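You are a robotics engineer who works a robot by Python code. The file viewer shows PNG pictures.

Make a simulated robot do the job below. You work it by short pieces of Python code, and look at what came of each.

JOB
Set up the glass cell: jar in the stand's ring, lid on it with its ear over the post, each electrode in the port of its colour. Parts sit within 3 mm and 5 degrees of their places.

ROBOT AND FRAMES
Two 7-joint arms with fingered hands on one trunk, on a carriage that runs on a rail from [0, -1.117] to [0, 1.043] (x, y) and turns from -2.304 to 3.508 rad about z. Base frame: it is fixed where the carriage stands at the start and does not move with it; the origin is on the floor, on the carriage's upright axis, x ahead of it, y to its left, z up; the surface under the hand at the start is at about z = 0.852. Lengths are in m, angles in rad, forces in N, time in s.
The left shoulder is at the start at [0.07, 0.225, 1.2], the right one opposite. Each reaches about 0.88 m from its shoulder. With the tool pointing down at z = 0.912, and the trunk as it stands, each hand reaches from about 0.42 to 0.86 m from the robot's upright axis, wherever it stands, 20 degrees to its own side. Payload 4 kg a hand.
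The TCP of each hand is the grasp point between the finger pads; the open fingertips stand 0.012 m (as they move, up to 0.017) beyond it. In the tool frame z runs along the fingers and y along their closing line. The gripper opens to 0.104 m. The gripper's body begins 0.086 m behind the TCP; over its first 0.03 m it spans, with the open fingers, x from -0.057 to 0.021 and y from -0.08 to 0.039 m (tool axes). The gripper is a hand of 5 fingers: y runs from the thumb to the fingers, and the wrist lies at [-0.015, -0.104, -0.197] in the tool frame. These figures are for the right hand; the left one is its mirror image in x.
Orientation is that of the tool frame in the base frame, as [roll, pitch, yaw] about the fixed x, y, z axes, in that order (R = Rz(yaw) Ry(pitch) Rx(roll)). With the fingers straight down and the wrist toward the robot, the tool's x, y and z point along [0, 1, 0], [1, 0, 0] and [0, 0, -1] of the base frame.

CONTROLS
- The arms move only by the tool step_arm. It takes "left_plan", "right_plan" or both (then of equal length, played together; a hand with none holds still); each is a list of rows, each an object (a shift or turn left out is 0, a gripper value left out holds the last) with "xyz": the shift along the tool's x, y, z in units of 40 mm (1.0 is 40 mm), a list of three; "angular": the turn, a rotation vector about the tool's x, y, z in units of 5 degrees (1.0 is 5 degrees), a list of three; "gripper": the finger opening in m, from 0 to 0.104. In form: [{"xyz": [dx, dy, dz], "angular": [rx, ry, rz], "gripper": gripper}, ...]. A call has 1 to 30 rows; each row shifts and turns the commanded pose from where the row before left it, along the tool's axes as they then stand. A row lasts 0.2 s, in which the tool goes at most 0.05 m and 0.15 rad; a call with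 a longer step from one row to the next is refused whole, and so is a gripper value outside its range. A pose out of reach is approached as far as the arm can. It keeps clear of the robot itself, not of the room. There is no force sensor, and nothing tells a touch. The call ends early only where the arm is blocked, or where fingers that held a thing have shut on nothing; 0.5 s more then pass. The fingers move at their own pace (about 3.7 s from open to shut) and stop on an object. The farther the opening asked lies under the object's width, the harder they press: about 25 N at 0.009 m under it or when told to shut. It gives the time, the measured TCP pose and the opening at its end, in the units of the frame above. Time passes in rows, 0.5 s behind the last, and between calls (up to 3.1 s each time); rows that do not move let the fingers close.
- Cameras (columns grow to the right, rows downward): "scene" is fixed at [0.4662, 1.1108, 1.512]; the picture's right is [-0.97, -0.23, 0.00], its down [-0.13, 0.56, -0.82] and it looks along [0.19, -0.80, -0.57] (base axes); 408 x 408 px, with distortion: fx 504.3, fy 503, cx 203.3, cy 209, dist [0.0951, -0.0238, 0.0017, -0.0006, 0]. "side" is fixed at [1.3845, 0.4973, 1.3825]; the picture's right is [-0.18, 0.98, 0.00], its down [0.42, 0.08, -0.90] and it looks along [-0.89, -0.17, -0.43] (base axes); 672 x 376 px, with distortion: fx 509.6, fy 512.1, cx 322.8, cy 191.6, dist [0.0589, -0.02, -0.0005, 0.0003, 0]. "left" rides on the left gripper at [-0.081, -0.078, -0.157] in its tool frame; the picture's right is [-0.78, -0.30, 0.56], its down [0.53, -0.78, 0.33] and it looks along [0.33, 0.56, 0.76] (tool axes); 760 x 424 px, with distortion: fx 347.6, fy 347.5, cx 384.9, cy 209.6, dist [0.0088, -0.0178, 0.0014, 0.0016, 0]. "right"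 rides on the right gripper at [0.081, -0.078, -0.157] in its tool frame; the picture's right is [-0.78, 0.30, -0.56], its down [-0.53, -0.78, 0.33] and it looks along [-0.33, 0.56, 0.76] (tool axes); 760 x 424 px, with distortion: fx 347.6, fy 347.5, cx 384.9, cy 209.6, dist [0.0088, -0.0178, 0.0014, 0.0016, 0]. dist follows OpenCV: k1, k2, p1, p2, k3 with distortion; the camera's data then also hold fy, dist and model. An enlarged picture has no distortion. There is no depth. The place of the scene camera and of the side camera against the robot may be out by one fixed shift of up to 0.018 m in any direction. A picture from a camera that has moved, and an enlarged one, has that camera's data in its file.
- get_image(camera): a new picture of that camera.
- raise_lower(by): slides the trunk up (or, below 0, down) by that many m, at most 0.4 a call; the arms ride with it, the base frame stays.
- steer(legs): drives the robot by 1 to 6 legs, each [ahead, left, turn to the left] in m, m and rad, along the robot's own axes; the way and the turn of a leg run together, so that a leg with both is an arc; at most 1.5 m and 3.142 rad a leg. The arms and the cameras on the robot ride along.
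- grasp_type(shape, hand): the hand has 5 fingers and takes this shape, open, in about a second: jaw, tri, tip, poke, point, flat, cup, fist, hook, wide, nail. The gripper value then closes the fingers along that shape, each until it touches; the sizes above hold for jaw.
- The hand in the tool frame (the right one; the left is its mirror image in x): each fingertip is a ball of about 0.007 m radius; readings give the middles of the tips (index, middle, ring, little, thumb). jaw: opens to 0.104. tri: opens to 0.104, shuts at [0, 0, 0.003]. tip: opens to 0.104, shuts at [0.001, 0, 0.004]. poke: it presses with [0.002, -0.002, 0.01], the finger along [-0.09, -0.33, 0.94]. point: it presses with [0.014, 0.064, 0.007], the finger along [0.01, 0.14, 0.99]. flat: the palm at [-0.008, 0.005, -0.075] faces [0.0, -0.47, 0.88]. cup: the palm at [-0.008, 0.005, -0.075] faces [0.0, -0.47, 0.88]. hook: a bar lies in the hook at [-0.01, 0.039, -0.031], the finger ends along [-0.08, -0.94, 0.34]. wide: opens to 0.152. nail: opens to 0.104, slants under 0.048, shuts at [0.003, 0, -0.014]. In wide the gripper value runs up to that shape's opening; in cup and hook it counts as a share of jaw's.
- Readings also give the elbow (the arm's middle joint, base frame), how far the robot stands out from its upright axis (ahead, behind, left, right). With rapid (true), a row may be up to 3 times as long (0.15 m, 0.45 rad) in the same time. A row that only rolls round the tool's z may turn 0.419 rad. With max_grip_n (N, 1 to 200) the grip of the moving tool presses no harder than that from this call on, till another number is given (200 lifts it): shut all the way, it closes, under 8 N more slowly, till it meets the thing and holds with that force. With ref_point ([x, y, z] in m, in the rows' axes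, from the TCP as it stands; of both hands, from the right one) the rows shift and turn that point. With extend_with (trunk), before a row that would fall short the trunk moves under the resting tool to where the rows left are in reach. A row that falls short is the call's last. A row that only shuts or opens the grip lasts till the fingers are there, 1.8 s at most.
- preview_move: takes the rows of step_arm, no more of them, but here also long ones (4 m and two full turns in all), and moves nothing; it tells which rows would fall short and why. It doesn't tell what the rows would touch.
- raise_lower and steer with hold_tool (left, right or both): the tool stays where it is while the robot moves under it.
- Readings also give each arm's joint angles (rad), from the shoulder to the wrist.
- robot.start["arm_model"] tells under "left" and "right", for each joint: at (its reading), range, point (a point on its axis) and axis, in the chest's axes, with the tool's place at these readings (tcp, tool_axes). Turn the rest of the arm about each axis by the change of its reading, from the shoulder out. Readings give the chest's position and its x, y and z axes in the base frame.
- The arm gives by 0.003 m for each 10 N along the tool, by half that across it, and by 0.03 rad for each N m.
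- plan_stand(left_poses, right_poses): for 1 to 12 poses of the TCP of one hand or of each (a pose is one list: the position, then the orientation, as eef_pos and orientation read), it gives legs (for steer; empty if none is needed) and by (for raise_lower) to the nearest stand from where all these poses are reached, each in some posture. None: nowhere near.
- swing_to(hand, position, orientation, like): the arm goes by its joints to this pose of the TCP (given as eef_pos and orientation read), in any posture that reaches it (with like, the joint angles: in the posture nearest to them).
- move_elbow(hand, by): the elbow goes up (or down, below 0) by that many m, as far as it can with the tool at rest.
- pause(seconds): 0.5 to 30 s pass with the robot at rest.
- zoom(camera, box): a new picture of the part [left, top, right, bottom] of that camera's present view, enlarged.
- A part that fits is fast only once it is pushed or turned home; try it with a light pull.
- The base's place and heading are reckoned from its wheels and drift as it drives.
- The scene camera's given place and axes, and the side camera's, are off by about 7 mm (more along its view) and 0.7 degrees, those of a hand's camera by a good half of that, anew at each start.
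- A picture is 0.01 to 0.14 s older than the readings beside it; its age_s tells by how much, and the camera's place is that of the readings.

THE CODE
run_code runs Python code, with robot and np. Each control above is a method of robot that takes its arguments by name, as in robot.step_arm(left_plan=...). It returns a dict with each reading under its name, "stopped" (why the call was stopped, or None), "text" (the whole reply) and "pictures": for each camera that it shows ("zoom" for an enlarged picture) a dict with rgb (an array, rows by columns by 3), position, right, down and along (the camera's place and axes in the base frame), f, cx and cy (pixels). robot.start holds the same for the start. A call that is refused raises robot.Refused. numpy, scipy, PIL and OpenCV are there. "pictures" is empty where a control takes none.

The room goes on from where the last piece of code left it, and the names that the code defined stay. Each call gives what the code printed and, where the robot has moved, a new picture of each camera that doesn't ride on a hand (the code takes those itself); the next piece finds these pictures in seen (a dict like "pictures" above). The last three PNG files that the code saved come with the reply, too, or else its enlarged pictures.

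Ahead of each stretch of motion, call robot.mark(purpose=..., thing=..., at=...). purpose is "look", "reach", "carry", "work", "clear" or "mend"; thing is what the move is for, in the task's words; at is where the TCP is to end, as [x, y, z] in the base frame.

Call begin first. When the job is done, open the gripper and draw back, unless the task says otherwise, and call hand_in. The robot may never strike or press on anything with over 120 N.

Request:
begin()

```text
The code runs in /workdir/runs/start0.
time: 0.0
left_eef_pos: [0.3877, 0.5041, 1.1676]
left_orientation: [3.142, 0.0, 1.569]
left_gripper_width: 0.1039
left_shape: jaw
left_fingertips: [[-0.0063, 0.0579, 0.0027], [0.0113, 0.0583, 0.0037], [0.0278, 0.0599, 0.0001], [0.0431, 0.0571, -0.019], [-0.0002, -0.0588, 0.0026]]
left_joint angles: [-0.052, 1.295, 0.883, 1.965, 1.436, -1.803, 0.18]
left_elbow: [0.0798, 0.5553, 1.1213]
right_eef_pos: [0.6245, 0.0108, 1.1361]
right_orientation: [-3.141, 0.001, 1.572]
right_gripper_width: 0.1039
right_shape: jaw
right_fingertips: [[0.0067, 0.0582, 0.0029], [-0.0103, 0.0589, 0.0043], [-0.0285, 0.0588, -0.0001], [-0.043, 0.0574, -0.0195], [-0.0004, -0.0595, 0.0029]]
right_joint angles: [1.662, 0.239, -1.295, 1.461, -2.121, 1.625, -2.011]
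right_elbow: [0.403, -0.2859, 1.2351]
trunk travel left (down, up): [-0.695, 0.245]
robot x, y, heading: [0.0, 0.0001, -0.001]
stands out: [0.701, 0.228, 1.263, 1.337]
chest position: [-0.0007, -0.0005, 1.1997]
chest axes: [[1.0, 0.0, 0.0], [0.0, 1.0, 0.0], [0.0, 0.0, 1.0]]
at 0 s; pictures: scene, side
```

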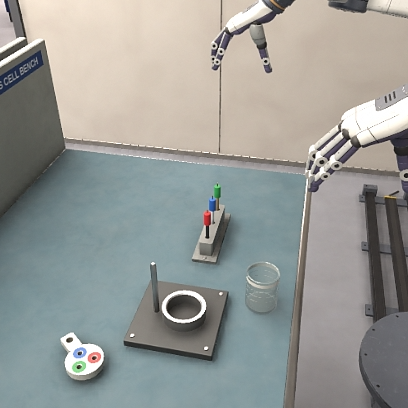

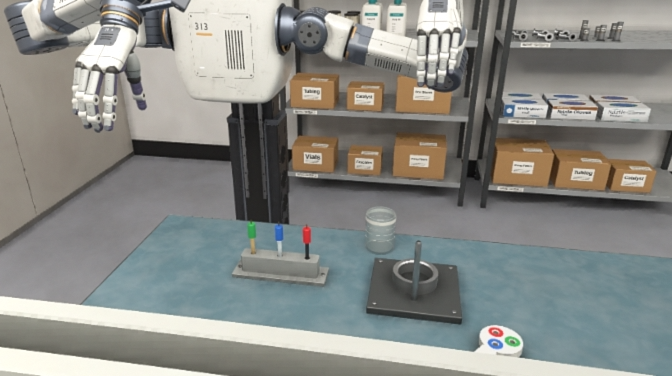

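```python
from PIL import Image
import cv2, json
print(robot.start.keys())
print({k:v for k,v in robot.start.items() if k not in('pictures','text')})
for c in ['scene','side']:
    p=robot.start['pictures'][c]; print(c,{k:v for k,v in p.items() if k!='rgb'})
def save(p,n): Image.fromarray(p['rgb']).save(n)
L0=robot.get_image(camera='left')['pictures']['left']; R0=robot.get_image(camera='right')['pictures']['right']
print({k:v for k,v in L0.items() if k!='rgb'});print({k:v for k,v in R0.items() if k!='rgb'})
save(L0,'l0.png');save(R0,'r0.png')
```

```text
dict_keys(['stopped', 'text', 'time', 'left_eef_pos', 'left_orientation', 'left_gripper_width', 'left_shape', 'left_fingertips', 'left_joint angles', 'left_elbow', 'right_eef_pos', 'right_orientation', 'right_gripper_width', 'right_shape', 'right_fingertips', 'right_joint angles', 'right_elbow', 'trunk travel left (down, up)', 'robot x, y, heading', 'stands out', 'chest position', 'chest axes', 'pictures', 'arm_model'])
{'stopped': None, 'time': 0.0, 'left_eef_pos': [0.3877, 0.5041, 1.1676], 'left_orientation': [3.142, 0.0, 1.569], 'left_gripper_width': 0.1039, 'left_shape': 'jaw', 'left_fingertips': [[-0.0063, 0.0579, 0.0027], [0.0113, 0.0583, 0.0037], [0.0278, 0.0599, 0.0001], [0.0431, 0.0571, -0.019], [-0.0002, -0.0588, 0.0026]], 'left_joint angles': [-0.052, 1.295, 0.883, 1.965, 1.436, -1.803, 0.18], 'left_elbow': [0.0798, 0.5553, 1.1213], 'right_eef_pos': [0.6245, 0.0108, 1.1361], 'right_orientation': [-3.141, 0.001, 1.572], 'right_gripper_width': 0.1039, 'right_shape': 'jaw', 'right_fingertips': [[0.0067, 0.0582, 0.0029], [-0.0103, 0.0589, 0.0043], [-0.0285, 0.0588, -0.0001], [-0.043, 0.0574, -0.0195], [-0.0004, -0.0595, 0.0029]], 'right_joint angles': [1.662, 0.239, -1.295, 1.461, -2.121, 1.625, -2.011], 'right_elbow':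 [0.403, -0.2859, 1.2351], 'trunk travel left (down, up)': [-0.695, 0.245], 'robot x, y, heading': [0.0, 0.0001, -0.001], 'stands out': [0.701, 0.228, 1.263, 1.337], 'chest position': [-0.0007, -0.0005, 1.1997], 'chest axes': [[1.0, 0.0, 0.0], [0.0, 1.0, 0.0], [0.0, 0.0, 1.0]], 'arm_model': {'left': {'at': [-0.05184, 1.29434, 0.88383, 1.96454, 1.43676, -1.8031, 0.17959], 'range': [[-1.15192, 2.96706], [-0.40143, 2.56563], [-2.56563, 2.56563], [0.03491, 2.51327], [-2.86234, 2.86234], [-2.00713, 2.00713], [-3.00197, 3.00197]], 'point': [[0.07, 0.155, 0.0], [0.07, 0.225, 0.0], [0.0685, 0.3231, -0.0278], [0.0786, 0.5563, -0.0785], [0.1476, 0.5579, -0.0002], [0.2838, 0.5199, 0.1652], [0.3169, 0.5199, 0.1213]], 'axis': [[0.0, -1.0, 0.0], [0.9987, 0.0, -0.0518], [0.0141, -0.962, 0.2726], [0.7406, -0.1731, -0.6493], [-0.6258, 0.1742, -0.7602], [-0.1435, -0.9838, -0.1073], [-0.6019, 0.0007, 0.7985]], 'slides': [False, False, False, False, False, False, False], 'tcp': [0.3882, 0.5048, -0.032], 'tool_axes': [[0.0009, 1.0, -0.0002], [1.0, -0.0009, 0.0002], [0.0002, -0.0002, -1.0]]}, 'right': {'at': [1.66086, 0.23928, -1.29573, 1.46067, -2.1204, 1.6242, -2.01097], 'range': [[-1.15192, 2.96706], [-0.40143, 2.56563], [-2.56563, 2.56563], [0.03491, 2.51327], [-2.86234, 2.86234], [-2.00713, 2.00713], [-3.00197, 3.00197]], 'point': [[0.07, -0.155, 0.0], [0.07, -0.225, 0.0], [0.1687, -0.2492, 0.0089], [0.403, -0.2869, 0.0356], [0.4533, -0.2011, 0.0673], [0.5203, -0.0046, 0.1323], [0.5534, -0.0046, 0.0884]], 'axis': [[0.0, -1.0, 0.0], [0.09, 0.0, -0.9959], [0.9676, -0.237, 0.0875], [-0.1507, -0.2638, 0.9527], [0.3078, 0.9033, 0.2988], [-0.7224, 0.4263, -0.5445], [0.6019, 0.0, -0.7986]], 'slides': [False, False, False, False, False, False, False], 'tcp': [0.6248, 0.0104, -0.0649], 'tool_axes':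 [[0.0001, 1.0, 0.0001], [1.0, -0.0001, 0.0001], [0.0001, 0.0001, -1.0]]}}}
scene {'position': array([0.4662, 1.1108, 1.512 ]), 'right': array([-0.9727, -0.2319,  0.    ]), 'down': array([-0.1324,  0.5554, -0.821 ]), 'along': array([ 0.1904, -0.7986, -0.571 ]), 'f': 504.3, 'cx': 203.3, 'cy': 209.0, 'fy': 503.0, 'dist': array([ 0.0951, -0.0238,  0.0017, -0.0006,  0.    ]), 'model': 'radial', 'age_s': 0.03}
side {'position': array([1.3845, 0.4973, 1.3825]), 'right': array([-0.1836,  0.983 ,  0.    ]), 'down': array([ 0.4219,  0.0788, -0.9032]), 'along': array([-0.8879, -0.1658, -0.4292]), 'f': 509.6, 'cx': 322.8, 'cy': 191.6, 'fy': 512.1, 'dist': array([ 0.0589, -0.02  , -0.0005,  0.0003,  0.    ]), 'model': 'radial', 'age_s': 0.03}
{'position': array([0.3091, 0.4239, 1.3264]), 'right': array([-0.2956, -0.7767, -0.5562]), 'down': array([-0.777 ,  0.5341, -0.3329]), 'along': array([ 0.5558,  0.3339, -0.7614]), 'f': 347.6, 'cx': 384.9, 'cy': 209.6, 'fy': 347.5, 'dist': array([ 0.0088, -0.0178,  0.0014,  0.0016,  0.    ]), 'model': 'radial', 'age_s': 0.056}
{'position': array([0.547 , 0.0918, 1.2921]), 'right': array([ 0.295 , -0.7755,  0.5581]), 'down': array([-0.7772, -0.5346, -0.332 ]), 'along': array([ 0.5559, -0.3358, -0.7604]), 'f': 347.6, 'cx': 384.9, 'cy': 209.6, 'fy': 347.5, 'dist': array([ 0.0088, -0.0178,  0.0014,  0.0016,  0.    ]), 'model': 'radial', 'age_s': 0.035}
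at 0 s; pictures: l0.png, r0.png
```

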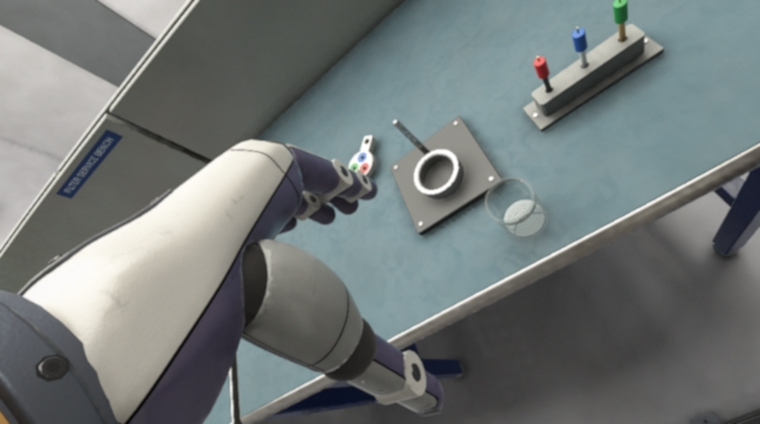

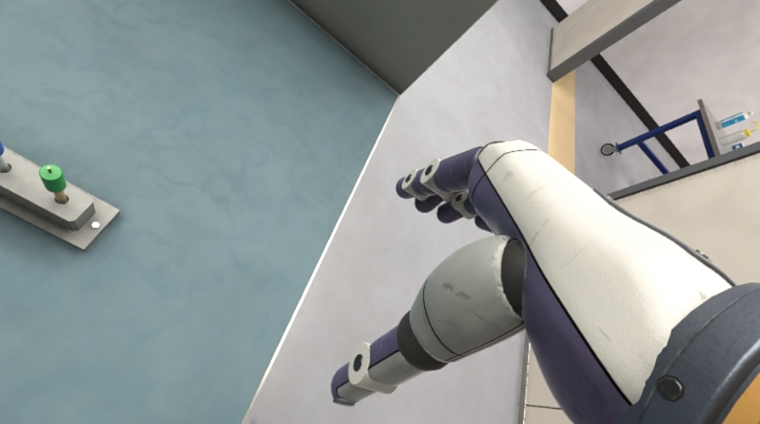

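```python
Z={}
def zoom(cam,box,name):
    p=robot.zoom(camera=cam,box=box)['pictures']['zoom']; Z[name]=p; save(p,name+'.png'); return p
p=zoom('scene',[110,245,240,375],'sc_stand'); print({k:v for k,v in p.items() if k!='rgb'},p['rgb'].shape)
p=zoom('scene',[48,322,118,392],'sc_lid')
p=zoom('scene',[227,250,297,320],'sc_jar')
```

```text
{'position': array([0.4662, 1.1108, 1.512 ]), 'right': array([-0.9727, -0.2319,  0.    ]), 'down': array([-0.1324,  0.5554, -0.821 ]), 'along': array([ 0.1904, -0.7986, -0.571 ]), 'f': 1588.5, 'cx': 292.5, 'cy': -111.7, 'age_s': 0.03} (408, 408, 3)
at 0 s; pictures: sc_stand.png, sc_lid.png, sc_jar.png
```

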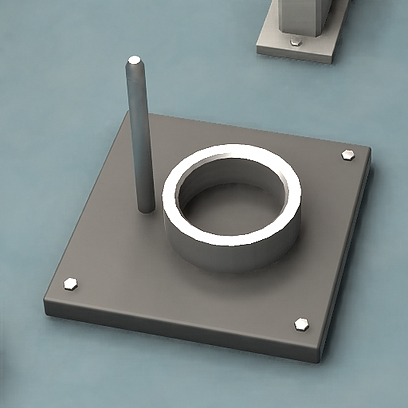

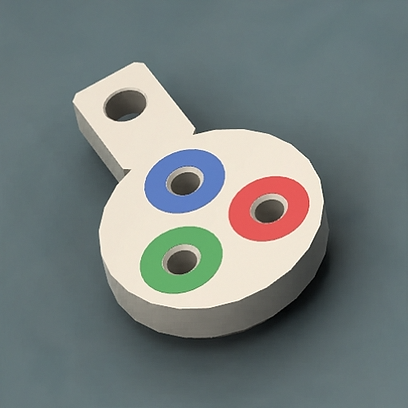

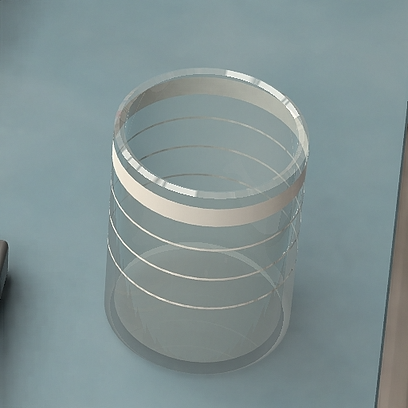

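```python
p=zoom('side',[350,200,480,330],'si_stand');print(p['rgb'].shape)
p=zoom('side',[465,310,535,376],'si_lid')
p=zoom('side',[225,205,335,295],'si_rack')
```

```text
(378, 672, 3)
at 0 s; pictures: si_stand.png, si_lid.png, si_rack.png
```

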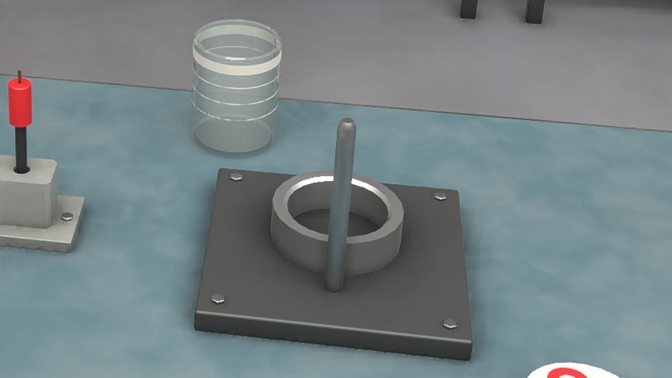

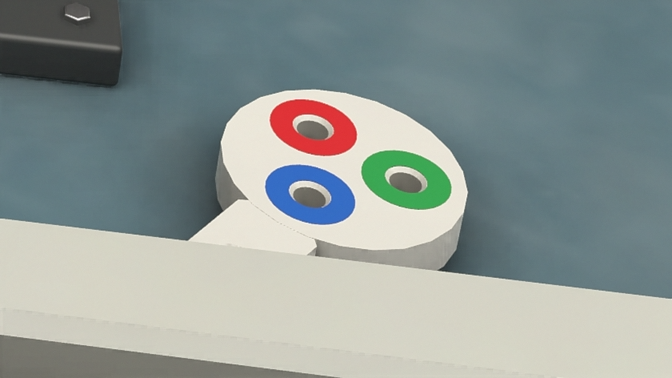

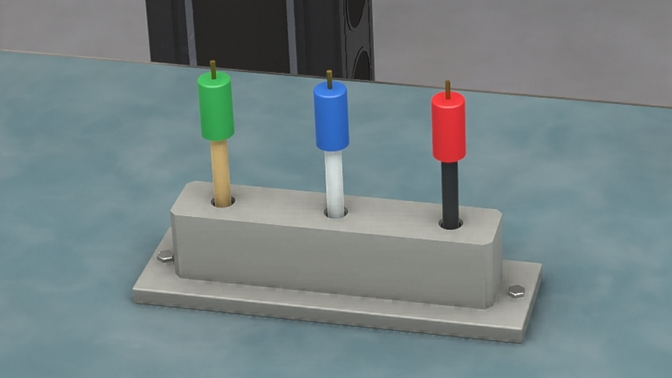

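```python
p=zoom('left',[380,110,510,240],'l_stand');print(p['rgb'].shape)
p=zoom('left',[475,165,555,245],'l_jar')
p=zoom('left',[515,0,675,140],'l_rack')
```

```text
(422, 760, 3)
at 0 s; pictures: l_stand.png, l_jar.png, l_rack.png
```

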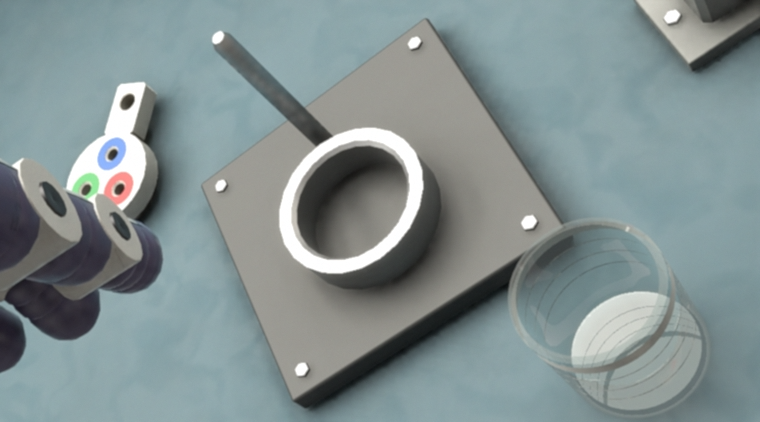

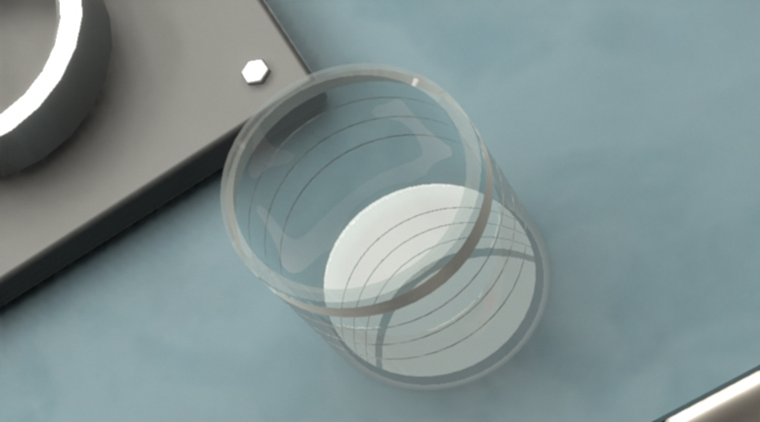

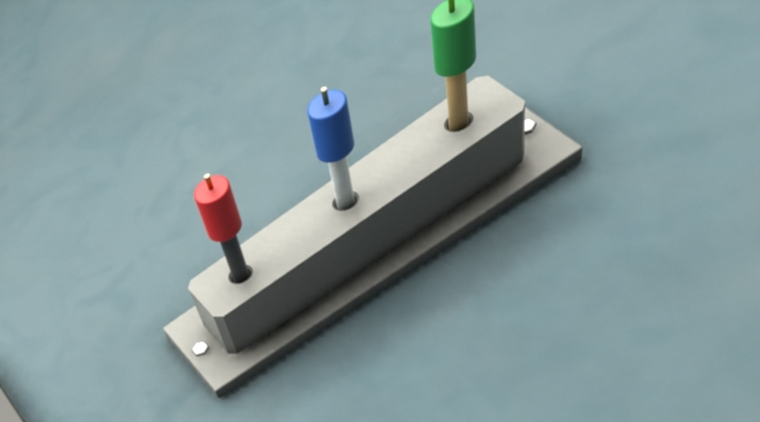

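```python
p=zoom('scene',[165,175,260,270],'sc_rack')
p=zoom('right',[0,130,140,260],'r_rack')
p=zoom('left',[335,125,395,185],'l_lid')
for k,p in Z.items(): print(k,p['f'],p['cx'],p['cy'],p['rgb'].shape,p['position'])
```

```text
sc_stand 1588.5 292.5 -111.7 (408, 408, 3) [0.4662 1.1108 1.512 ]
sc_lid 2976.8 903.4 -658.2 (408, 408, 3) [0.4662 1.1108 1.512 ]
sc_jar 2949.1 -138.2 -239.1 (408, 408, 3) [0.4662 1.1108 1.512 ]
si_stand 1493.8 67.1 -24.5 (378, 672, 3) [1.3845 0.4973 1.3825]
si_lid 2957.5 -680.7 -676.1 (378, 672, 3) [1.3845 0.4973 1.3825]
si_rack 2153.9 516.4 -56.4 (378, 672, 3) [1.3845 0.4973 1.3825]
l_stand 1126.2 185.7 323.0 (422, 760, 3) [0.3091 0.4239 1.3264]
l_jar 1832.8 -304.0 235.2 (422, 760, 3) [0.3091 0.4239 1.3264]
l_rack 1025.8 -243.2 626.8 (422, 760, 3) [0.3091 0.4239 1.3264]
sc_rack 2161.9 164.5 146.1 (408, 408, 3) [0.4662 1.1108 1.512 ]
r_rack 1099.7 1277.8 260.3 (422, 760, 3) [0.547  0.0918 1.2921]
l_lid 2438.5 519.8 594.1 (422, 760, 3) [0.3091 0.4239 1.3264]
at 0 s; pictures: sc_rack.png, r_rack.png, l_lid.png
```

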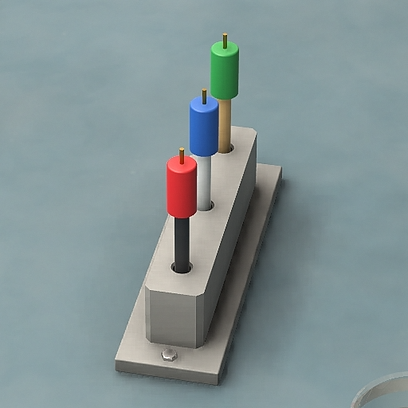

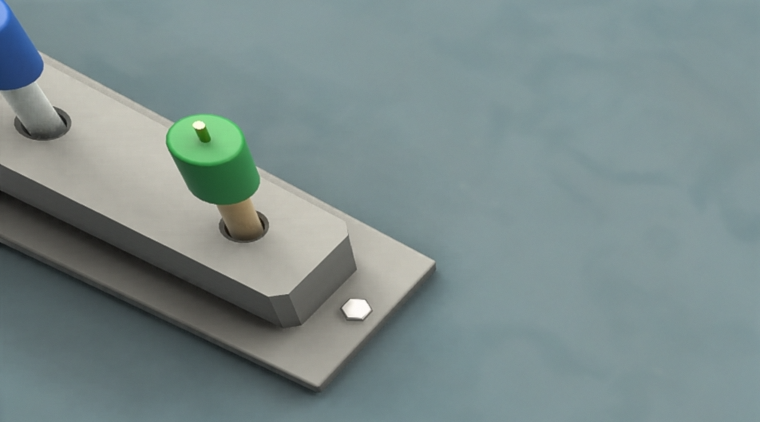

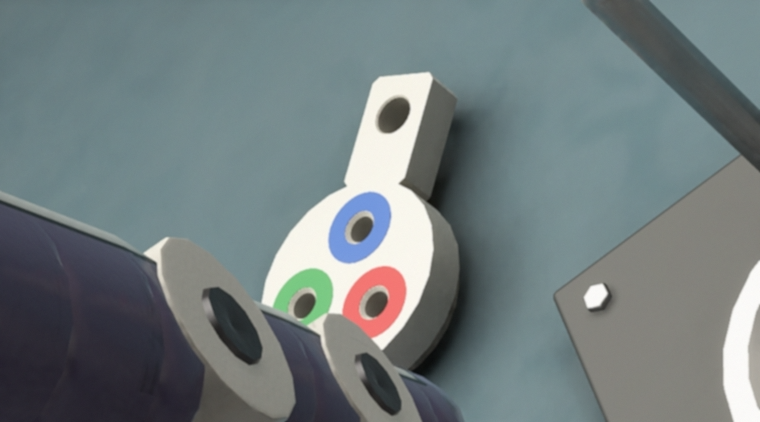

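```python
from scipy.spatial.transform import Rotation as Rot
from scipy.optimize import least_squares
np.set_printoptions(precision=4,suppress=True,linewidth=150)
def camof(n): return {'sc':'scene','si':'side','l':'left','r':'right'}[n.split('_')[0]]
CE={c:np.zeros(6) for c in ['scene','side','left','right']}
def campose(n,ce=None):
    p=Z[n]; e=(ce or CE)[camof(n)]
    R=np.array([p['right'],p['down'],p['along']]).T
    u,s,vt=np.linalg.svd(R);R=u@vt
    return np.array(p['position'])+R@e[:3], R@Rot.from_rotvec(e[3:]).as_matrix()
def proj(n,X,ce=None):
    p=Z[n]; c,R=campose(n,ce); q=(np.atleast_2d(X)-c)@R
    x=q[:,0]/q[:,2];y=q[:,1]/q[:,2]
    if 'dist' in p:
        k1,k2,p1,p2,k3=p['dist'];r2=x*x+y*y;k=1+k1*r2+k2*r2*r2
        x,y=x*k+2*p1*x*y+p2*(r2+2*x*x),y*k+p1*(r2+2*y*y)+2*p2*x*y
    return np.stack([p['f']*x+p['cx'],p.get('fy',p['f'])*y+p['cy']],1)
def ray(n,uv,ce=None):
    p=Z[n]; c,R=campose(n,ce)
    if 'dist' in p:
        K=np.array([[p['f'],0,p['cx']],[0,p['fy'],p['cy']],[0,0,1]])
        x,y=cv2.undistortPoints(np.array([[uv]],float),K,np.array(p['dist']))[0,0]
    else: x,y=(uv[0]-p['cx'])/p['f'],(uv[1]-p['cy'])/p['f']
    d=R@np.array([x,y,1]); return c,d/np.linalg.norm(d)
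def onz(n,uv,z,ce=None):
    c,d=ray(n,uv,ce); return c+d*(z-c[2])/d[2]
def tri(obs):
    A=np.zeros((3,3));b=np.zeros(3)
    for n,uv in obs:
        c,d=ray(n,uv);M=np.eye(3)-np.outer(d,d);A+=M;b+=M@c
    return np.linalg.solve(A,b)
OBS={
'B1':[('sc_stand',(348,154.5)),('si_stand',(236,175.5)),('l_stand',(529,222)),('l_jar',(255,71))],
'B2':[('sc_stand',(301,323.5)),('si_stand',(440,195.5)),('l_stand',(301.5,369))],
'B3':[('sc_stand',(70,283.5)),('si_stand',(449.5,322.5)),('l_stand',(220.5,186)),('l_lid',(596,296)),('si_lid',(77,11))],
'B4':[('si_stand',(217,297.5)),('l_stand',(414.5,43))],
'post':[('sc_stand',(134,60)),('si_stand',(347,120.5)),('l_stand',(218,38))],
'pr':[('sc_lid',(268.5,208)),('si_lid',(313,127)),('l_lid',(374,301))],
'pb':[('sc_lid',(184,180.5)),('si_lid',(310,194)),('l_lid',(360,227))],
'pg':[('sc_lid',(180.5,259)),('si_lid',(406,179.5)),('l_lid',(302,303))],
'ear':[('sc_lid',(125,104)),('l_lid',(393,115))],
'tr':[('sc_rack',(181.5,148.5)),('si_rack',(447.5,81)),('l_rack',(206.5,176))],
'tb':[('sc_rack',(204,90)),('si_rack',(329,71)),('l_rack',(323.5,90))],
'tg':[('sc_rack',(224.5,34.5)),('si_rack',(212,61.5)),('r_rack',(199,125))],
'hr':[('sc_rack',(182,266.5)),('si_rack',(450,223.5)),('l_rack',(240,273.5))],
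'hb':[('sc_rack',(203.5,204.5)),('si_rack',(335.5,212.5)),('l_rack',(345,201)),('r_rack',(42,123))],
'hg':[('sc_rack',(223.5,147.5)),('si_rack',(222.5,201.5)),('l_rack',(458.5,121.5)),('r_rack',(244,226))],
'rb1':[('sc_rack',(169,353.5)),('si_rack',(516.5,290)),('l_rack',(200,348)),('l_stand',(672,16))],
'rb2':[('si_rack',(165.5,255)),('l_rack',(528,125)),('r_rack',(356,308.5))],
}
P={k:tri(v) for k,v in OBS.items()}
for k in P: print(k,P[k],[np.round(proj(n,P[k])[0]-uv,1).tolist() for n,uv in OBS[k]])
def BA(extra=None,verbose=True):
    global CE,P
    names=list(OBS);cams=list(CE)
    for k in names:
        if k not in P: P[k]=tri(OBS[k])
    x0=np.concatenate([CE[c] for c in cams]+[P[k] for k in names])
    def un(x): return {c:x[6*i:6*i+6] for i,c in enumerate(cams)},{k:x[24+3*i:27+3*i] for i,k in enumerate(names)}
    def f(x):
        ce,pp=un(x);r=[]
        for c in cams:
            s=[.011]*3+[.009]*3 if c in('scene','side') else [.0028]*3+[.005]*3
            r+=list(ce[c]/s)
        for k in names:
            for n,uv in OBS[k]:
                r+=list((proj(n,pp[k],ce)[0]-uv)/0.8)
        if extra: r+=list(extra(ce,pp))
        return np.array(r)
    s=least_squares(f,x0,x_scale=0.01,loss='soft_l1',f_scale=2)
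    CE,pp=un(s.x);P.update(pp)
    cov=np.linalg.inv(s.jac.T@s.jac);sd=np.sqrt(np.diag(cov))
    if verbose:
        for c in cams: print(c,CE[c])
        for i,k in enumerate(names): print(k,P[k],sd[24+3*i:27+3*i],[np.round(proj(n,P[k])[0]-uv,1).tolist() for n,uv in OBS[k]])
BA()
```

```text
B1 [0.5858 0.4523 0.8624] [[7.3, -4.2], [-6.2, 5.4], [-7.0, 2.0], [-11.6, 3.1]]
B2 [0.5853 0.5803 0.8635] [[5.4, -3.4], [-1.5, 4.6], [-6.2, 0.5]]
B3 [0.7104 0.5803 0.8647] [[5.8, -8.5], [-2.3, 4.4], [-4.8, 2.9], [-11.2, 7.8], [-5.1, 8.6]]
B4 [0.7096 0.4524 0.8659] [[-6.1, -0.5], [-5.3, 4.2]]
post [0.6901 0.5177 0.971 ] [[3.9, -7.9], [-0.8, 6.9], [-5.6, 5.1]]
pr [0.7524 0.6383 0.8678] [[6.4, -15.2], [-1.1, 13.0], [-9.3, 10.8]]
pb [0.7784 0.6347 0.8677] [[7.0, -15.8], [-1.2, 13.9], [-9.6, 11.2]]
pg [0.7684 0.6592 0.8678] [[6.3, -15.8], [-0.3, 13.1], [-8.5, 10.7]]
ear [0.8112 0.6121 0.8606] [[-5.0, -6.8], [2.5, 8.0]]
tr [0.6412 0.3262 0.9558] [[8.9, -7.6], [-9.5, 6.7], [-15.3, 9.2]]
tb [0.6412 0.2761 0.9557] [[10.2, -7.8], [-10.8, 5.9], [-19.1, 12.0]]
tg [0.6435 0.2278 0.9547] [[6.0, -3.7], [-9.0, 9.8], [-23.9, -13.1]]
hr [0.6406 0.3261 0.8877] [[8.8, -6.3], [-9.5, 5.9], [-14.1, 7.4]]
hb [0.6417 0.2749 0.8871] [[8.2, -6.2], [-14.0, 7.4], [-16.4, 6.9], [-14.4, 1.2]]
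hg [0.6417 0.2243 0.887 ] [[9.7, -6.3], [-15.9, 6.4], [-19.4, 9.7], [-13.0, -0.2]]
rb1 [0.6397 0.3524 0.8566] [[10.6, -7.0], [-13.6, 6.8], [-8.8, 3.9], [-9.4, 5.2]]
rb2 [0.6386 0.1949 0.859 ] [[-17.6, -2.7], [-16.1, 7.8], [-15.7, 7.5]]
scene [ 0.0018 -0.0106 -0.0102 -0.0029  0.0064  0.0112]
side [-0.0018  0.0023 -0.0121  0.0058 -0.004   0.0074]
left [ 0.002  -0.0012  0.0037 -0.0012 -0.0053 -0.0003]
right [-0.0004  0.0009 -0.0041 -0.0022 -0.0011 -0.0047]
B1 [0.584  0.4506 0.8661] [0.0029 0.0029 0.0045] [[0.1, -0.4], [-0.0, 0.3], [0.1, 0.1], [-0.1, 0.0]]
B2 [0.5841 0.5774 0.8656] [0.003  0.0034 0.0045] [[0.2, 0.1], [0.3, -0.0], [0.1, -0.3]]
B3 [0.7107 0.5778 0.8656] [0.0034 0.0035 0.0045] [[0.4, -0.2], [0.3, 0.1], [0.3, -0.6], [-0.2, 0.2], [-0.0, 0.1]]
B4 [0.7108 0.4508 0.8659] [0.0034 0.003  0.0045] [[0.5, 0.0], [0.3, -0.2]]
post [0.6878 0.5145 0.9738] [0.0032 0.003  0.0038] [[-0.0, 0.1], [0.1, -0.1], [0.1, -0.1]]
pr [0.7531 0.6353 0.8691] [0.0037 0.0038 0.0045] [[-0.5, -0.4], [-0.1, -0.0], [0.1, 0.6]]
pb [0.7793 0.6317 0.869 ] [0.0038 0.0038 0.0046] [[0.1, 0.1], [-0.2, 0.1], [-0.3, -0.0]]
pg [0.7695 0.6562 0.869 ] [0.0038 0.004  0.0046] [[-0.2, -0.1], [0.1, -0.1], [0.2, 0.1]]
ear [0.8067 0.6102 0.8688] [0.0039 0.0038 0.0046] [[0.3, 0.4], [-0.1, -0.5]]
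tr [0.6377 0.3231 0.9593] [0.0029 0.0025 0.0039] [[0.1, 0.2], [-0.1, -0.0], [-0.1, -0.1]]
tb [0.6376 0.2729 0.9592] [0.003  0.0025 0.0039] [[0.3, -0.3], [0.2, 0.4], [-0.1, -0.2]]
tg [0.6379 0.2222 0.9592] [0.0029 0.0025 0.0039] [[0.4, -0.3], [-0.2, 0.4], [-0.1, -0.1]]
hr [0.6379 0.3228 0.8907] [0.003  0.0026 0.0043] [[-0.6, 0.0], [0.1, -0.3], [0.4, 0.2]]
hb [0.638  0.2727 0.8908] [0.0031 0.0026 0.0043] [[-0.5, 0.4], [0.1, -0.2], [0.1, -0.4], [-0.1, 0.2]]
hg [0.6379 0.2221 0.8907] [0.003  0.0026 0.0044] [[0.1, 0.1], [-0.0, 0.1], [0.6, 0.1], [-0.0, -0.5]]
rb1 [0.6378 0.3511 0.8601] [0.0031 0.0027 0.0045] [[-0.0, 0.1], [-0.3, -0.1], [-0.2, -0.4], [0.0, 0.5]]
rb2 [0.6376 0.1936 0.8603] [0.0031 0.0027 0.0046] [[-0.3, -0.6], [-1.0, 0.3], [0.3, 0.5]]
at 0 s; pictures: none, as the robot has not moved
```

```python
def height(n,xy,uv):
    c,d=ray(n,uv); t=np.dot(np.array(xy[:2])-c[:2],d[:2])/np.dot(d[:2],d[:2]); return c+d*t
c1=tri([('sc_stand',(320,347)),('l_stand',(295,401))]);print(c1,height('sc_stand',c1,(319,363)))
c2=tri([('sc_stand',(44,299)),('si_stand',(472,343)),('l_stand',(202,186))]);print(c2,height('si_stand',c2,(471,360)),height('sc_stand',c2,(46,315)))
c3=tri([('sc_rack',(218,374)),('l_rack',(217,390))]);print(c3,height('sc_rack',c3,(218,385)))
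def circ(c,r,n=100):
    t=np.linspace(0,2*np.pi,n);return np.array(c)+r*np.stack([np.cos(t),np.sin(t),0*t],1)
def fitcirc(pts,x0,fixz=None):
    def f(x):
        z=x[2] if fixz is None else fixz
        return [np.linalg.norm(onz(n,uv,z)[:2]-x[:2])-x[3] for n,l in pts.items() for uv in l]+[(x[2]-z)]
    s=least_squares(f,x0);return s.x,np.abs(s.fun).max()
print('ring out',fitcirc({'sc_stand':[(162,196),(301,194),(232,144),(232,246)],'si_stand':[(272,205),(404,208),(320,171),(320,241)],'l_stand':[(280,215),(423,182),(368,128),(334,273)]},[.64,.51,.89,.04]))
print('ring in',fitcirc({'sc_stand':[(175,196),(288,194),(232,153),(232,235)]},[.64,.51,.89,.04],fixz=.886))
print('jar top',fitcirc({'sc_jar':[(113,132),(309,140),(210,67),(210,199)],'si_stand':[(193,38),(283,43),(238,19),(238,62)],'l_jar':[(221,195),(360,63),(490,180),(350,304)]},[.53,.42,.92,.03]))
print('jar bot',fitcirc({'sc_jar':[(105,305),(200,373),(290,318)],'si_stand':[(194,132),(275,135),(235,155)],'l_jar':[(550,275),(430,390),(510,355)]},[.53,.42,.85,.03]))
print('lid',fitcirc({'sc_lid':[(100,230),(324,205),(230,128),(195,309)],'si_lid':[(220,145),(467,195),(310,90),(375,250)],'l_lid':[(434,240),(263,290),(405,323),(310,205)]},[.76,.64,.87,.03]))
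def overlay(n,curves,name,s=2,box=None):
    im=cv2.resize(Z[n]['rgb'],None,fx=s,fy=s,interpolation=cv2.INTER_CUBIC).copy()
    for i,X in enumerate(curves):
        uv=(proj(n,X)+.5)*s-.5
        col=[(255,0,0),(255,255,0),(0,255,0),(255,0,255),(0,255,255)][i%5]
        if len(uv)<8:
            for q in uv: cv2.drawMarker(im,(int(round(q[0])),int(round(q[1]))),col,cv2.MARKER_CROSS,9,1)
        else:
            for q in uv:
                if abs(q).max()<1e4: cv2.circle(im,(int(round(q[0])),int(round(q[1]))),1,col,-1)
    if box: im=im[int(box[1]*s):int(box[3]*s),int(box[0]*s):int(box[2]*s)]
    Image.fromarray(im).save(name)
for nm,uv in [('tip',(447.5,81)),('captop',(448,97)),('capbot',(449,156)),('hole',(450,223.5))]: print(nm,height('si_rack',P['hr'],uv))
d=np.dot(P['hr']-campose('si_rack')[0],campose('si_rack')[1][:,2]);print('cap w',33*(d-.02)/2153.9,'rod',16.5*d/2153.9,'hole',26*d/2153.9)
d=np.dot(P['post']-campose('sc_stand')[0],campose('sc_stand')[1][:,2]);print('post w',19.5*d/1588.5, height('sc_stand',P['post'],(146,207)))
for nm,a,b in [('earhole',(103,105),(147,103)),('port',(249,209),(288,207)),('portin',(254,211),(283,210)),('earw',(73,97),(141,60))]: print(nm,np.linalg.norm(onz('sc_lid',a,.869)-onz('sc_lid',b,.869)))
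e=onz('sc_lid',(195,309),.869);print(e,height('sc_lid',e,(203,337)))
e=onz('sc_lid',(75,105),.869);print(e,height('sc_lid',e,(82,132)))
```

```text
[0.5719 0.588  0.8632] [0.5722 0.5881 0.8503]
[0.7218 0.5891 0.8625] [0.7219 0.59   0.8508] [0.7218 0.5892 0.8505]
[0.613  0.357  0.8572] [0.6128 0.357  0.8502]
ring out (array([0.6375, 0.5142, 0.8859, 0.0384]), np.float64(0.0004965736174879706))
ring in (array([0.6375, 0.5139, 0.886 , 0.0311]), np.float64(0.00010169241939067541))
jar top (array([0.5108, 0.4428, 0.9252, 0.0299]), np.float64(0.0010843572524326071))
jar bot (array([0.5103, 0.4437, 0.853 , 0.0285]), np.float64(0.0010833334522025624))
lid (array([0.7675, 0.641 , 0.869 , 0.0301]), np.float64(0.0009908786115672766))
tip [0.6378 0.3232 0.9594]
captop [0.6378 0.3233 0.9519]
capbot [0.6379 0.3231 0.9237]
hole [0.6379 0.3228 0.8906]
cap w 0.013703388366824673 rod 0.007004904638865236 hole 0.011038031552151282
post w 0.010257548305133419 [0.6879 0.5145 0.8641]
earhole 0.012318645847703315
port 0.010543629961627048
portin 0.007854101209367073
earw 0.021283297816461526
[0.7591 0.6703 0.869 ] [0.7587 0.6701 0.857 ]
[0.8204 0.6136 0.869 ] [0.8204 0.6135 0.8575]
at 0 s; pictures: none, as the robot has not moved
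```

```python
AM=robot.start['arm_model']
def fk(h,q,full=False):
    m=AM[h];R=np.eye(3);t=np.zeros(3);pts=[]
    for i in range(7):
        a=np.array(m['axis'][i]);p=np.array(m['point'][i]);Ri=Rot.from_rotvec(a/np.linalg.norm(a)*(q[i]-m['at'][i])).as_matrix()
        pts.append(R@p+t)
        t=R@(p-Ri@p)+t;R=R@Ri
    out=(R@np.array(m['tcp'])+t,R@np.array(m['tool_axes']).T)
    return out+(pts,) if full else out
def Rdown(az):
    a=np.radians(az);y=np.array([np.cos(a),np.sin(a),0]);z=np.array([0,0,-1.]);return np.array([np.cross(y,z),y,z]).T
def ik(h,pos,R,q0):
    rg=np.array(AM[h]['range'])
    def f(q):
        p,Rq=fk(h,q);return np.concatenate([(p-pos)*100,Rot.from_matrix(R.T@Rq).as_rotvec()*30,(q-q0)*.1])
    s=least_squares(f,np.clip(q0,rg[:,0]+.031,rg[:,1]-.031),bounds=(rg[:,0]+.03,rg[:,1]-.03));return s.x,np.linalg.norm(s.fun[:6])
def simpath(h,by,way,bz=1.2):
    q=np.array(AM[h]['at']);p=np.array(AM[h]['tcp']);az=0
    for nm,pos,a in way:
        t=np.array(pos)-[0,by,bz]
        for s in np.linspace(0,1,6)[1:]: q,e=ik(h,p+(t-p)*s,Rdown(az+(a-az)*s),q)
        p=t;az=a;print('  ',nm,np.round(q,2),round(e,3),fk(h,q,True)[2][3]+[0,by,bz])
for by in [.25,.33,.42]:
    print(by)
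    simpath('left',by,[('jar',[.51,.443,.92],30),('ring',[.6375,.514,.93],50),('lid',[.7675,.641,.874],17),('lidup',[.6375,.514,1.0],55),('lidon',[.6375,.514,.954],55)])
    simpath('right',by,[('b',[.638,.273,.945],0),('bp',[.653,.514,1.04],35),('g',[.638,.222,.945],0),('gp',[.63,.527,1.04],30),('gp',[.63,.527,.97],30),('r',[.638,.323,.945],-10),('rp',[.63,.50,1.04],-30),('rp',[.63,.50,.97],-30)])
```

```text
0.25
   jar [-1.12  2.54  0.76  2.13  0.97 -1.22  2.2 ] 0.67 [0.3351 0.6573 1.3116]
   ring [-1.12  2.54  0.73  1.69  1.22 -1.13  2.04] 3.333 [0.3351 0.6577 1.3112]
   lid [-1.12  2.54  0.35  1.3   1.46 -0.32  1.24] 8.211 [0.3334 0.6631 1.3061]
   lidup [-1.12  2.54  0.91  1.62  1.3  -1.36  1.97] 1.437 [0.3352 0.6557 1.3142]
   lidon [-1.12  2.54  0.8   1.67  1.27 -1.24  2.05] 2.987 [0.3352 0.6569 1.3123]
   b [ 1.38  0.23 -1.48  1.44 -2.37  1.37 -1.88] 0.0 [ 0.3998 -0.0334  1.1383]
   bp [ 1.64 -0.37 -1.57  0.64 -1.8   0.99 -2.66] 1.492 [0.3788 0.167  1.221 ]
   g [ 1.6   0.36 -1.78  1.54 -2.18  1.18 -1.77] 0.0 [ 0.3954 -0.0754  1.2054]
   gp [ 1.64 -0.37 -1.57  0.74 -1.9   1.05 -2.45] 1.581 [0.3787 0.167  1.2224]
   gp [ 1.5  -0.37 -1.57  0.74 -2.05  0.99 -2.42] 1.585 [0.3787 0.167  1.1769]
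   r [ 1.51  0.04 -1.67  1.27 -2.25  1.39 -1.63] 0.0 [0.4098 0.0324 1.1783]
   rp [ 1.65 -0.37 -1.57  0.87 -2.14  1.58 -1.41] 6.593 [0.3786 0.167  1.2241]
   rp [ 1.49 -0.37 -1.57  0.87 -2.28  1.54 -1.38] 6.591 [0.3787 0.167  1.1766]
0.33
   jar [-1.12  2.54  0.87  2.16  1.03 -1.22  2.19] 6.054 [0.3352 0.7361 1.3134]
   ring [-1.12  2.54  0.83  1.79  1.21 -1.18  2.11] 7.647 [0.3352 0.7365 1.3128]
   lid [-1.12  2.54  0.48  1.42  1.25 -0.44  1.44] 9.496 [0.3342 0.7411 1.3076]
   lidup [-1.12  2.54  1.    1.74  1.29 -1.39  2.07] 6.0 [0.3351 0.7348 1.3157]
   lidon [-1.12  2.54  0.89  1.77  1.26 -1.27  2.13] 7.392 [0.3352 0.7359 1.3138]
   b [ 1.36  0.44 -1.45  1.59 -2.36  1.34 -1.95] 0.0 [ 0.3791 -0.0229  1.136 ]
   bp [ 1.52 -0.15 -1.34  0.92 -2.04  1.15 -2.66] 0.0 [0.4029 0.1762 1.1893]
   g [ 1.32  0.57 -1.4   1.65 -2.35  1.31 -2.02] 0.0 [ 0.3588 -0.0616  1.1307]
   gp [ 1.52 -0.17 -1.34  1.01 -2.13  1.22 -2.47] 0.0 [0.4018 0.1805 1.1864]
   gp [ 1.41 -0.16 -1.41  1.01 -2.21  1.13 -2.44] 0.0 [0.3988 0.178  1.1495]
   r [ 1.34  0.26 -1.43  1.47 -2.43  1.5  -1.77] 0.0 [0.3958 0.0367 1.1279]
   rp [ 1.65 -0.37 -1.57  0.78 -2.14  1.64 -1.51] 0.776 [0.3786 0.247  1.2247]
   rp [ 1.5  -0.37 -1.57  0.78 -2.28  1.59 -1.47] 0.765 [0.3788 0.247  1.178 ]
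0.42
   jar [-1.12  2.54  0.96  2.19  1.07 -1.18  2.19] 12.514 [0.3351 0.8252 1.315 ]
   ring [-1.12  2.54  0.92  1.87  1.21 -1.19  2.17] 13.196 [0.3352 0.8256 1.3143]
   lid [-1.12  2.54  0.6   1.54  1.13 -0.55  1.58] 12.344 [0.3347 0.8293 1.3093]
   lidup [-1.12  2.54  1.07  1.83  1.3  -1.37  2.15] 11.781 [0.3349 0.8242 1.317 ]
   lidon [-1.12  2.54  0.97  1.86  1.27 -1.27  2.2 ] 13.02 [0.3351 0.8251 1.3153]
   b [ 1.33  0.67 -1.41  1.68 -2.31  1.26 -2.07] 0.0 [0.3425 0.0006 1.1371]
   bp [ 1.5   0.12 -1.34  1.22 -2.01  1.18 -2.64] 0.0 [0.4094 0.1735 1.1821]
   g [ 1.3   0.78 -1.38  1.69 -2.28  1.21 -2.16] 0.0 [ 0.3177 -0.03    1.1366]
   gp [ 1.5   0.11 -1.35  1.31 -2.09  1.25 -2.45] 0.0 [0.4096 0.1777 1.1804]
   gp [ 1.4   0.12 -1.41  1.31 -2.18  1.15 -2.42] 0.0 [0.4053 0.1751 1.144 ]
   r [ 1.33  0.5  -1.41  1.62 -2.4   1.44 -1.84] 0.0 [0.37   0.0503 1.129 ]
   rp [ 1.51 -0.1  -1.36  1.14 -2.37  1.82 -1.54] 0.0 [0.4059 0.2492 1.1845]
   rp [ 1.4  -0.09 -1.42  1.14 -2.43  1.73 -1.48] 0.0 [0.4025 0.2466 1.1473]
at 0 s; pictures: none, as the robot has not moved
```

```python
def ik(h,pos,R,q0):
    rg=np.array(AM[h]['range']);sg=1 if h=='left' else -1
    qn=np.array([1.2,.5,1.3*sg,1.5,2.0*sg,-1.3*sg,1.8*sg])
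    def f(q):
        p,Rq=fk(h,q);return np.concatenate([(p-pos)*100,Rot.from_matrix(R.T@Rq).as_rotvec()*30,(q-qn)*.1])
    s=least_squares(f,np.clip(q0,rg[:,0]+.031,rg[:,1]-.031),bounds=(rg[:,0]+.03,rg[:,1]-.03));return s.x,np.linalg.norm(s.fun[:6])
for by in [.36,.42,.48]:
    print(by)
    simpath('left',by,[('jar',[.51,.443,.92],30),('ring',[.6375,.514,.93],50),('lid',[.7675,.641,.874],17),('lidup',[.6375,.514,1.0],55),('lidon',[.6375,.514,.954],55)])
def pose6(p,az): return list(map(float,p))+Rot.from_matrix(Rdown(az)).as_euler('xyz').tolist()
r=robot.plan_stand(left_poses=[pose6([.51,.443,.92],30),pose6([.6375,.514,.93],50),pose6([.7675,.641,.874],17),pose6([.6375,.514,1.0],55)],right_poses=[pose6([.638,.222,.945],0),pose6([.63,.527,.97],30),pose6([.63,.50,1.04],-30),pose6([.653,.514,1.04],-40)])
print(r['text'])
S=dict(robot.start)
def cur(h): return np.array(S[h+'_eef_pos']),Rot.from_euler('xyz',S[h+'_orientation']).as_matrix()
def rowsfrom(p,R,poses):
    rows=[]
    for ps in poses:
        p1,R1=ps[0],ps[1]
        row={'xyz':(R.T@(np.array(p1)-p)/.04).tolist(),'angular':(Rot.from_matrix(R.T@R1).as_rotvec()/np.radians(5)).tolist()}
        if len(ps)>2 and ps[2] is not None: row['gripper']=float(ps[2])
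        rows.append(row);p,R=np.array(p1),R1
    return rows
off=np.array([0,.42,0])
r=robot.preview_move(left_plan=rowsfrom(*cur('left'),[(np.array(p)-off,Rdown(a)) for p,a in [([.51,.443,1.0],30),([.51,.443,.92],30),([.51,.443,1.0],30),([.6375,.514,1.0],50),([.6375,.514,.93],50),([.7675,.641,.874],17),([.6375,.514,1.0],55),([.6375,.514,.95],55)]]))
print(r['text'])
r=robot.preview_move(right_plan=rowsfrom(*cur('right'),[(np.array(p)-off,Rdown(a)) for p,a in [([.638,.273,.945],0),([.653,.514,1.04],-40),([.653,.514,.97],-40),([.638,.222,.945],0),([.63,.527,1.04],30),([.63,.527,.97],30),([.638,.323,.945],-10),([.63,.50,1.04],-30),([.63,.50,.97],-30)]]))
print(r['text'])
```

```text
0.36
   jar [ 1.08  0.44 -1.29  1.98  0.53 -1.98  1.75] 0.002 [0.3506 0.7123 1.0549]
   ring [ 1.03  0.32 -0.97  1.48  0.31 -1.94  1.55] 0.001 [0.3566 0.677  1.0407]
   lid [ 0.99  0.33 -0.59  0.93  0.34 -1.18  0.57] 0.001 [0.3504 0.6849 1.0346]
   lidup [ 1.36  0.39 -1.27  1.47  0.71 -1.98  1.79] 0.001 [0.386  0.6964 1.1389]
   lidon [ 1.18  0.35 -1.13  1.46  0.5  -1.98  1.72] 0.001 [0.3739 0.6853 1.0836]
0.42
   jar [ 1.17  0.28 -1.4   1.86  0.6  -1.98  1.87] 0.002 [0.3777 0.7197 1.0745]
   ring [ 1.09  0.19 -1.05  1.38  0.33 -1.96  1.63] 0.001 [0.3726 0.6934 1.0514]
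   lid [ 1.    0.25 -0.66  0.93  0.29 -1.21  0.67] 0.001 [0.3587 0.7182 1.0348]
   lidup [ 1.41  0.25 -1.34  1.37  0.76 -1.98  1.87] 0.001 [0.4011 0.7089 1.1523]
   lidon [ 1.25  0.22 -1.23  1.36  0.56 -1.98  1.81] 0.001 [0.3906 0.701  1.0998]
0.48
   jar [ 1.21  0.11 -1.44  1.71  0.62 -1.98  1.91] 0.001 [0.3892 0.7218 1.0825]
   ring [ 1.13  0.05 -1.11  1.25  0.34 -1.95  1.69] 0.001 [0.3823 0.7038 1.0641]
   lid [ 1.03  0.16 -0.72  0.9   0.25 -1.24  0.77] 0.001 [0.3678 0.7454 1.0398]
   lidup [ 1.44  0.08 -1.37  1.23  0.77 -1.98  1.91] 0.001 [0.4079 0.7137 1.1581]
   lidon [ 1.27  0.06 -1.25  1.21  0.56 -1.98  1.85] 0.001 [0.3974 0.7065 1.1062]
legs: [[0.0002, 0.5246, 0.0], [0.0, 0.0, -0.262]]
by: 0.1
left hand would fall short: row 1, 2, 3, 4, 5, 6, 7, 8 (row 1: joint 1, 2 at its end (1 is at the shoulder); short by 0.103 m and 0.087 rad; the last pose is in reach with the trunk moved by 0.1 m; with extend_with the robot looks for a place from which the rows are in reach)
left fingertips at the last pose, as now bent (base frame): [[0.677, 0.139, 0.948], [0.663, 0.15, 0.947], [0.65, 0.16, 0.951], [0.636, 0.166, 0.97], [0.605, 0.046, 0.949]]
every row is in reach
right fingertips at the last pose, as now bent (base frame): [[0.684, 0.056, 0.966], [0.676, 0.041, 0.965], [0.668, 0.026, 0.969], [0.658, 0.014, 0.988], [0.579, 0.109, 0.967]]
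at 0 s; pictures: scene, side
```

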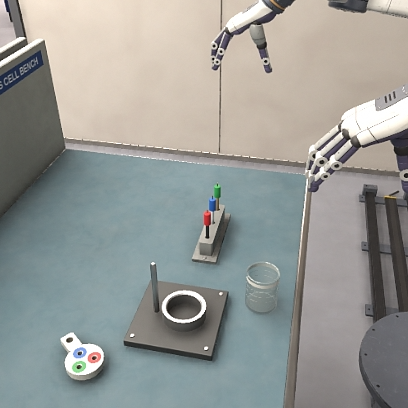

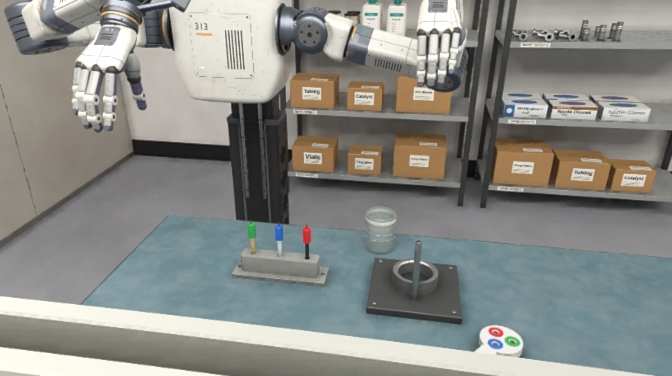

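```python
way=[('jar',[.51,.443,1.02],70),('jar',[.51,.443,.92],70),('ringup',[.6375,.514,1.0],90),('ring',[.6375,.514,.93],90),('lid',[.7675,.641,.874],52),('lidup',[.6375,.514,1.0],90),('lidon',[.6375,.514,.954],90),('b',[.638,.273,.945],45),('bp',[.653,.514,1.04],75),('g',[.638,.222,.945],20),('gp',[.63,.527,1.04],30),('gp',[.63,.527,.97],30),('r',[.638,.323,.945],-10),('rp',[.63,.50,1.04],-30),('rp',[.63,.50,.97],-30)]
for by in [.5,.56,.62]:
    print(by); simpath('right',by,way)
    r=robot.preview_move(right_plan=rowsfrom(*cur('right'),[(np.array(p)-[0,by,0],Rdown(a)) for n,p,a in way]));print(r['text'])
```

```text
0.5
   jar [ 1.87  0.71 -1.9   1.99 -1.57  0.73 -2.97] 3.815 [0.3304 0.0686 1.2748]
   jar [ 1.99  0.51 -2.4   1.92 -1.57  0.24 -2.97] 2.289 [0.3532 0.1216 1.3107]
   ringup [ 1.98  0.12 -2.54  1.15 -2.83 -0.78 -1.65] 5.768 [0.3872 0.246  1.3205]
   ring [ 1.85  0.12 -2.54  1.13 -2.83 -0.69 -1.74] 5.459 [0.4002 0.2463 1.2785]
   lid [ 1.56 -0.17 -2.54  0.63 -2.83 -0.34 -1.21] 9.091 [0.4028 0.3442 1.1796]
   lidup [ 1.98  0.12 -2.54  1.15 -2.83 -0.78 -1.65] 5.768 [0.3872 0.246  1.3205]
   lidon [ 1.9   0.12 -2.54  1.14 -2.83 -0.72 -1.71] 5.576 [0.3961 0.2457 1.2937]
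   b [ 1.93  0.73 -2.54  1.57 -2.83 -0.12 -1.67] 8.117 [0.3193 0.0563 1.2773]
   bp [ 2.07  0.14 -2.54  1.23 -2.83 -0.63 -1.44] 5.953 [0.3742 0.2383 1.3487]
   g [ 1.24  0.96 -1.27  1.6  -1.94  0.98 -2.83] 0.001 [0.2703 0.0069 1.1367]
   gp [ 1.49  0.33 -1.35  1.48 -2.04  1.23 -2.5 ] 0.0 [0.3976 0.1843 1.1785]
   gp [ 1.4   0.34 -1.42  1.49 -2.13  1.12 -2.46] 0.0 [0.393  0.1813 1.1464]
   r [ 1.33  0.69 -1.41  1.69 -2.35  1.34 -1.93] 0.0 [0.3366 0.0726 1.1372]
   rp [ 1.56  0.15 -1.45  1.39 -2.25  1.78 -1.49] 0.0 [0.4093 0.2454 1.1997]
   rp [ 1.45  0.15 -1.49  1.39 -2.34  1.71 -1.44] 0.0 [0.4067 0.2442 1.1591]
right hand would fall short: row 1, 2, 3, 4, 5, 6, 7, 8, 9, 10 (row 1: joint 7 at its end (1 is at the shoulder); short by 0.025 m and 0.175 rad; another posture of the arm reaches the last pose; with extend_with the robot looks for a place from which the rows are in reach)
right fingertips at the last pose, as now bent (base frame): [[0.684, -0.024, 0.966], [0.676, -0.039, 0.965], [0.667, -0.054, 0.969], [0.658, -0.066, 0.988], [0.579, 0.029, 0.967]]
0.56
   jar [ 2.08  0.79 -2.17  2.09 -1.57  0.57 -2.97] 5.921 [0.2944 0.1053 1.3134]
   jar [ 2.07  0.6  -2.54  1.99 -1.65  0.17 -2.97] 3.763 [0.3293 0.152  1.3236]
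   ringup [ 2.14  0.31 -2.54  1.78 -1.68  0.01 -2.97] 14.492 [0.355  0.2417 1.3615]
   ring [ 1.84  0.24 -2.54  1.16 -2.83 -0.73 -1.84] 6.666 [0.3949 0.264  1.2736]
   lid [ 1.58 -0.08 -2.54  0.68 -2.83 -0.37 -1.26] 7.81 [0.4082 0.373  1.1877]
   lidup [ 1.97  0.24 -2.54  1.17 -2.83 -0.82 -1.75] 7.331 [0.3833 0.2639 1.313 ]
   lidon [ 1.89  0.25 -2.54  1.18 -2.83 -0.75 -1.81] 6.915 [0.3911 0.2632 1.2878]
   b [ 1.9   0.83 -2.54  1.48 -2.83 -0.24 -1.75] 9.229 [0.3014 0.0928 1.2618]
   bp [ 2.06  0.27 -2.54  1.26 -2.83 -0.65 -1.54] 7.328 [0.3695 0.2545 1.3408]
   g [ 1.59  1.06 -1.76  1.52 -1.66  0.75 -2.97] 0.019 [0.2545 0.0487 1.1989]
   gp [ 1.47  0.48 -1.31  1.57 -2.01  1.23 -2.57] 0.0 [0.3797 0.196  1.1725]
   gp [ 1.37  0.49 -1.39  1.57 -2.1   1.11 -2.54] 0.0 [0.3742 0.1928 1.1429]
   r [ 1.3   0.83 -1.37  1.7  -2.32  1.27 -2.03] 0.0 [0.3072 0.0983 1.1391]
   rp [ 1.54  0.31 -1.42  1.52 -2.26  1.77 -1.53] 0.0 [0.3998 0.2503 1.1943]
   rp [ 1.43  0.31 -1.47  1.52 -2.35  1.7  -1.48] 0.0 [0.3964 0.249  1.1549]
right hand would fall short: row 1, 2, 3, 4, 5, 6, 7, 8, 9, 10 (row 1: joint 7 at its end (1 is at the shoulder); short by 0.042 m and 0.262 rad; another posture of the arm reaches the last pose; with extend_with the robot looks for a place from which the rows are in reach)
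right fingertips at the last pose, as now bent (base frame): [[0.683, -0.084, 0.966], [0.676, -0.099, 0.965], [0.667, -0.114, 0.969], [0.658, -0.126, 0.988], [0.579, -0.031, 0.967]]
0.62
   jar [ 2.33  0.79 -2.54  2.15 -1.6   0.35 -2.97] 8.119 [0.2609 0.1624 1.3595]
   jar [ 2.07  0.77 -2.54  2.04 -1.78  0.24 -2.97] 5.803 [0.2988 0.1658 1.3053]
   ringup [ 2.13  0.45 -2.54  1.83 -1.79  0.05 -2.97] 15.579 [0.3424 0.2582 1.3519]
   ring [ 1.98  0.44 -2.54  1.75 -1.87  0.02 -2.97] 14.038 [0.3635 0.2621 1.3102]
   lid [ 1.54  0.13 -2.02  0.97 -1.57  0.47 -2.97] 7.484 [0.409  0.3683 1.1813]
   lidup [ 2.13  0.45 -2.54  1.83 -1.79  0.05 -2.97] 15.579 [0.3424 0.2582 1.3519]
   lidon [ 2.03  0.44 -2.54  1.78 -1.84  0.03 -2.97] 14.529 [0.3568 0.2605 1.325 ]
   b [ 2.07  0.92 -2.54  1.7  -1.64  0.32 -2.97] 8.86 [0.2661 0.1313 1.2894]
   bp [ 2.12  0.53 -2.33  1.78 -1.57  0.34 -2.97] 13.023 [0.3338 0.2348 1.3441]
   g [ 1.85  1.09 -2.15  1.52 -1.57  0.6  -2.97] 2.56 [0.2398 0.1022 1.2374]
   gp [ 1.43  0.62 -1.27  1.63 -1.96  1.22 -2.67] 0.0 [0.3564 0.2137 1.1668]
   gp [ 1.34  0.63 -1.35  1.63 -2.04  1.09 -2.64] 0.0 [0.3499 0.2104 1.1402]
   r [ 1.28  0.94 -1.34  1.68 -2.27  1.19 -2.15] 0.0 [0.2779 0.1314 1.1427]
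   rp [ 1.53  0.47 -1.4   1.61 -2.26  1.75 -1.59] 0.0 [0.3824 0.2598 1.1892]
   rp [ 1.41  0.47 -1.44  1.62 -2.36  1.67 -1.54] 0.0 [0.3782 0.2584 1.1517]
right hand would fall short: row 1, 2, 3, 4, 5, 6, 7, 8, 9, 10, 11 (row 1: joint 7 at its end (1 is at the shoulder); short by 0.066 m and 0.332 rad; another posture of the arm reaches the last pose; with extend_with the robot looks for a place from which the rows are in reach)
right fingertips at the last pose, as now bent (base frame): [[0.683, -0.144, 0.966], [0.676, -0.159, 0.965], [0.667, -0.174, 0.969], [0.658, -0.186, 0.988], [0.579, -0.091, 0.967]]
at 0 s; pictures: scene, side
```

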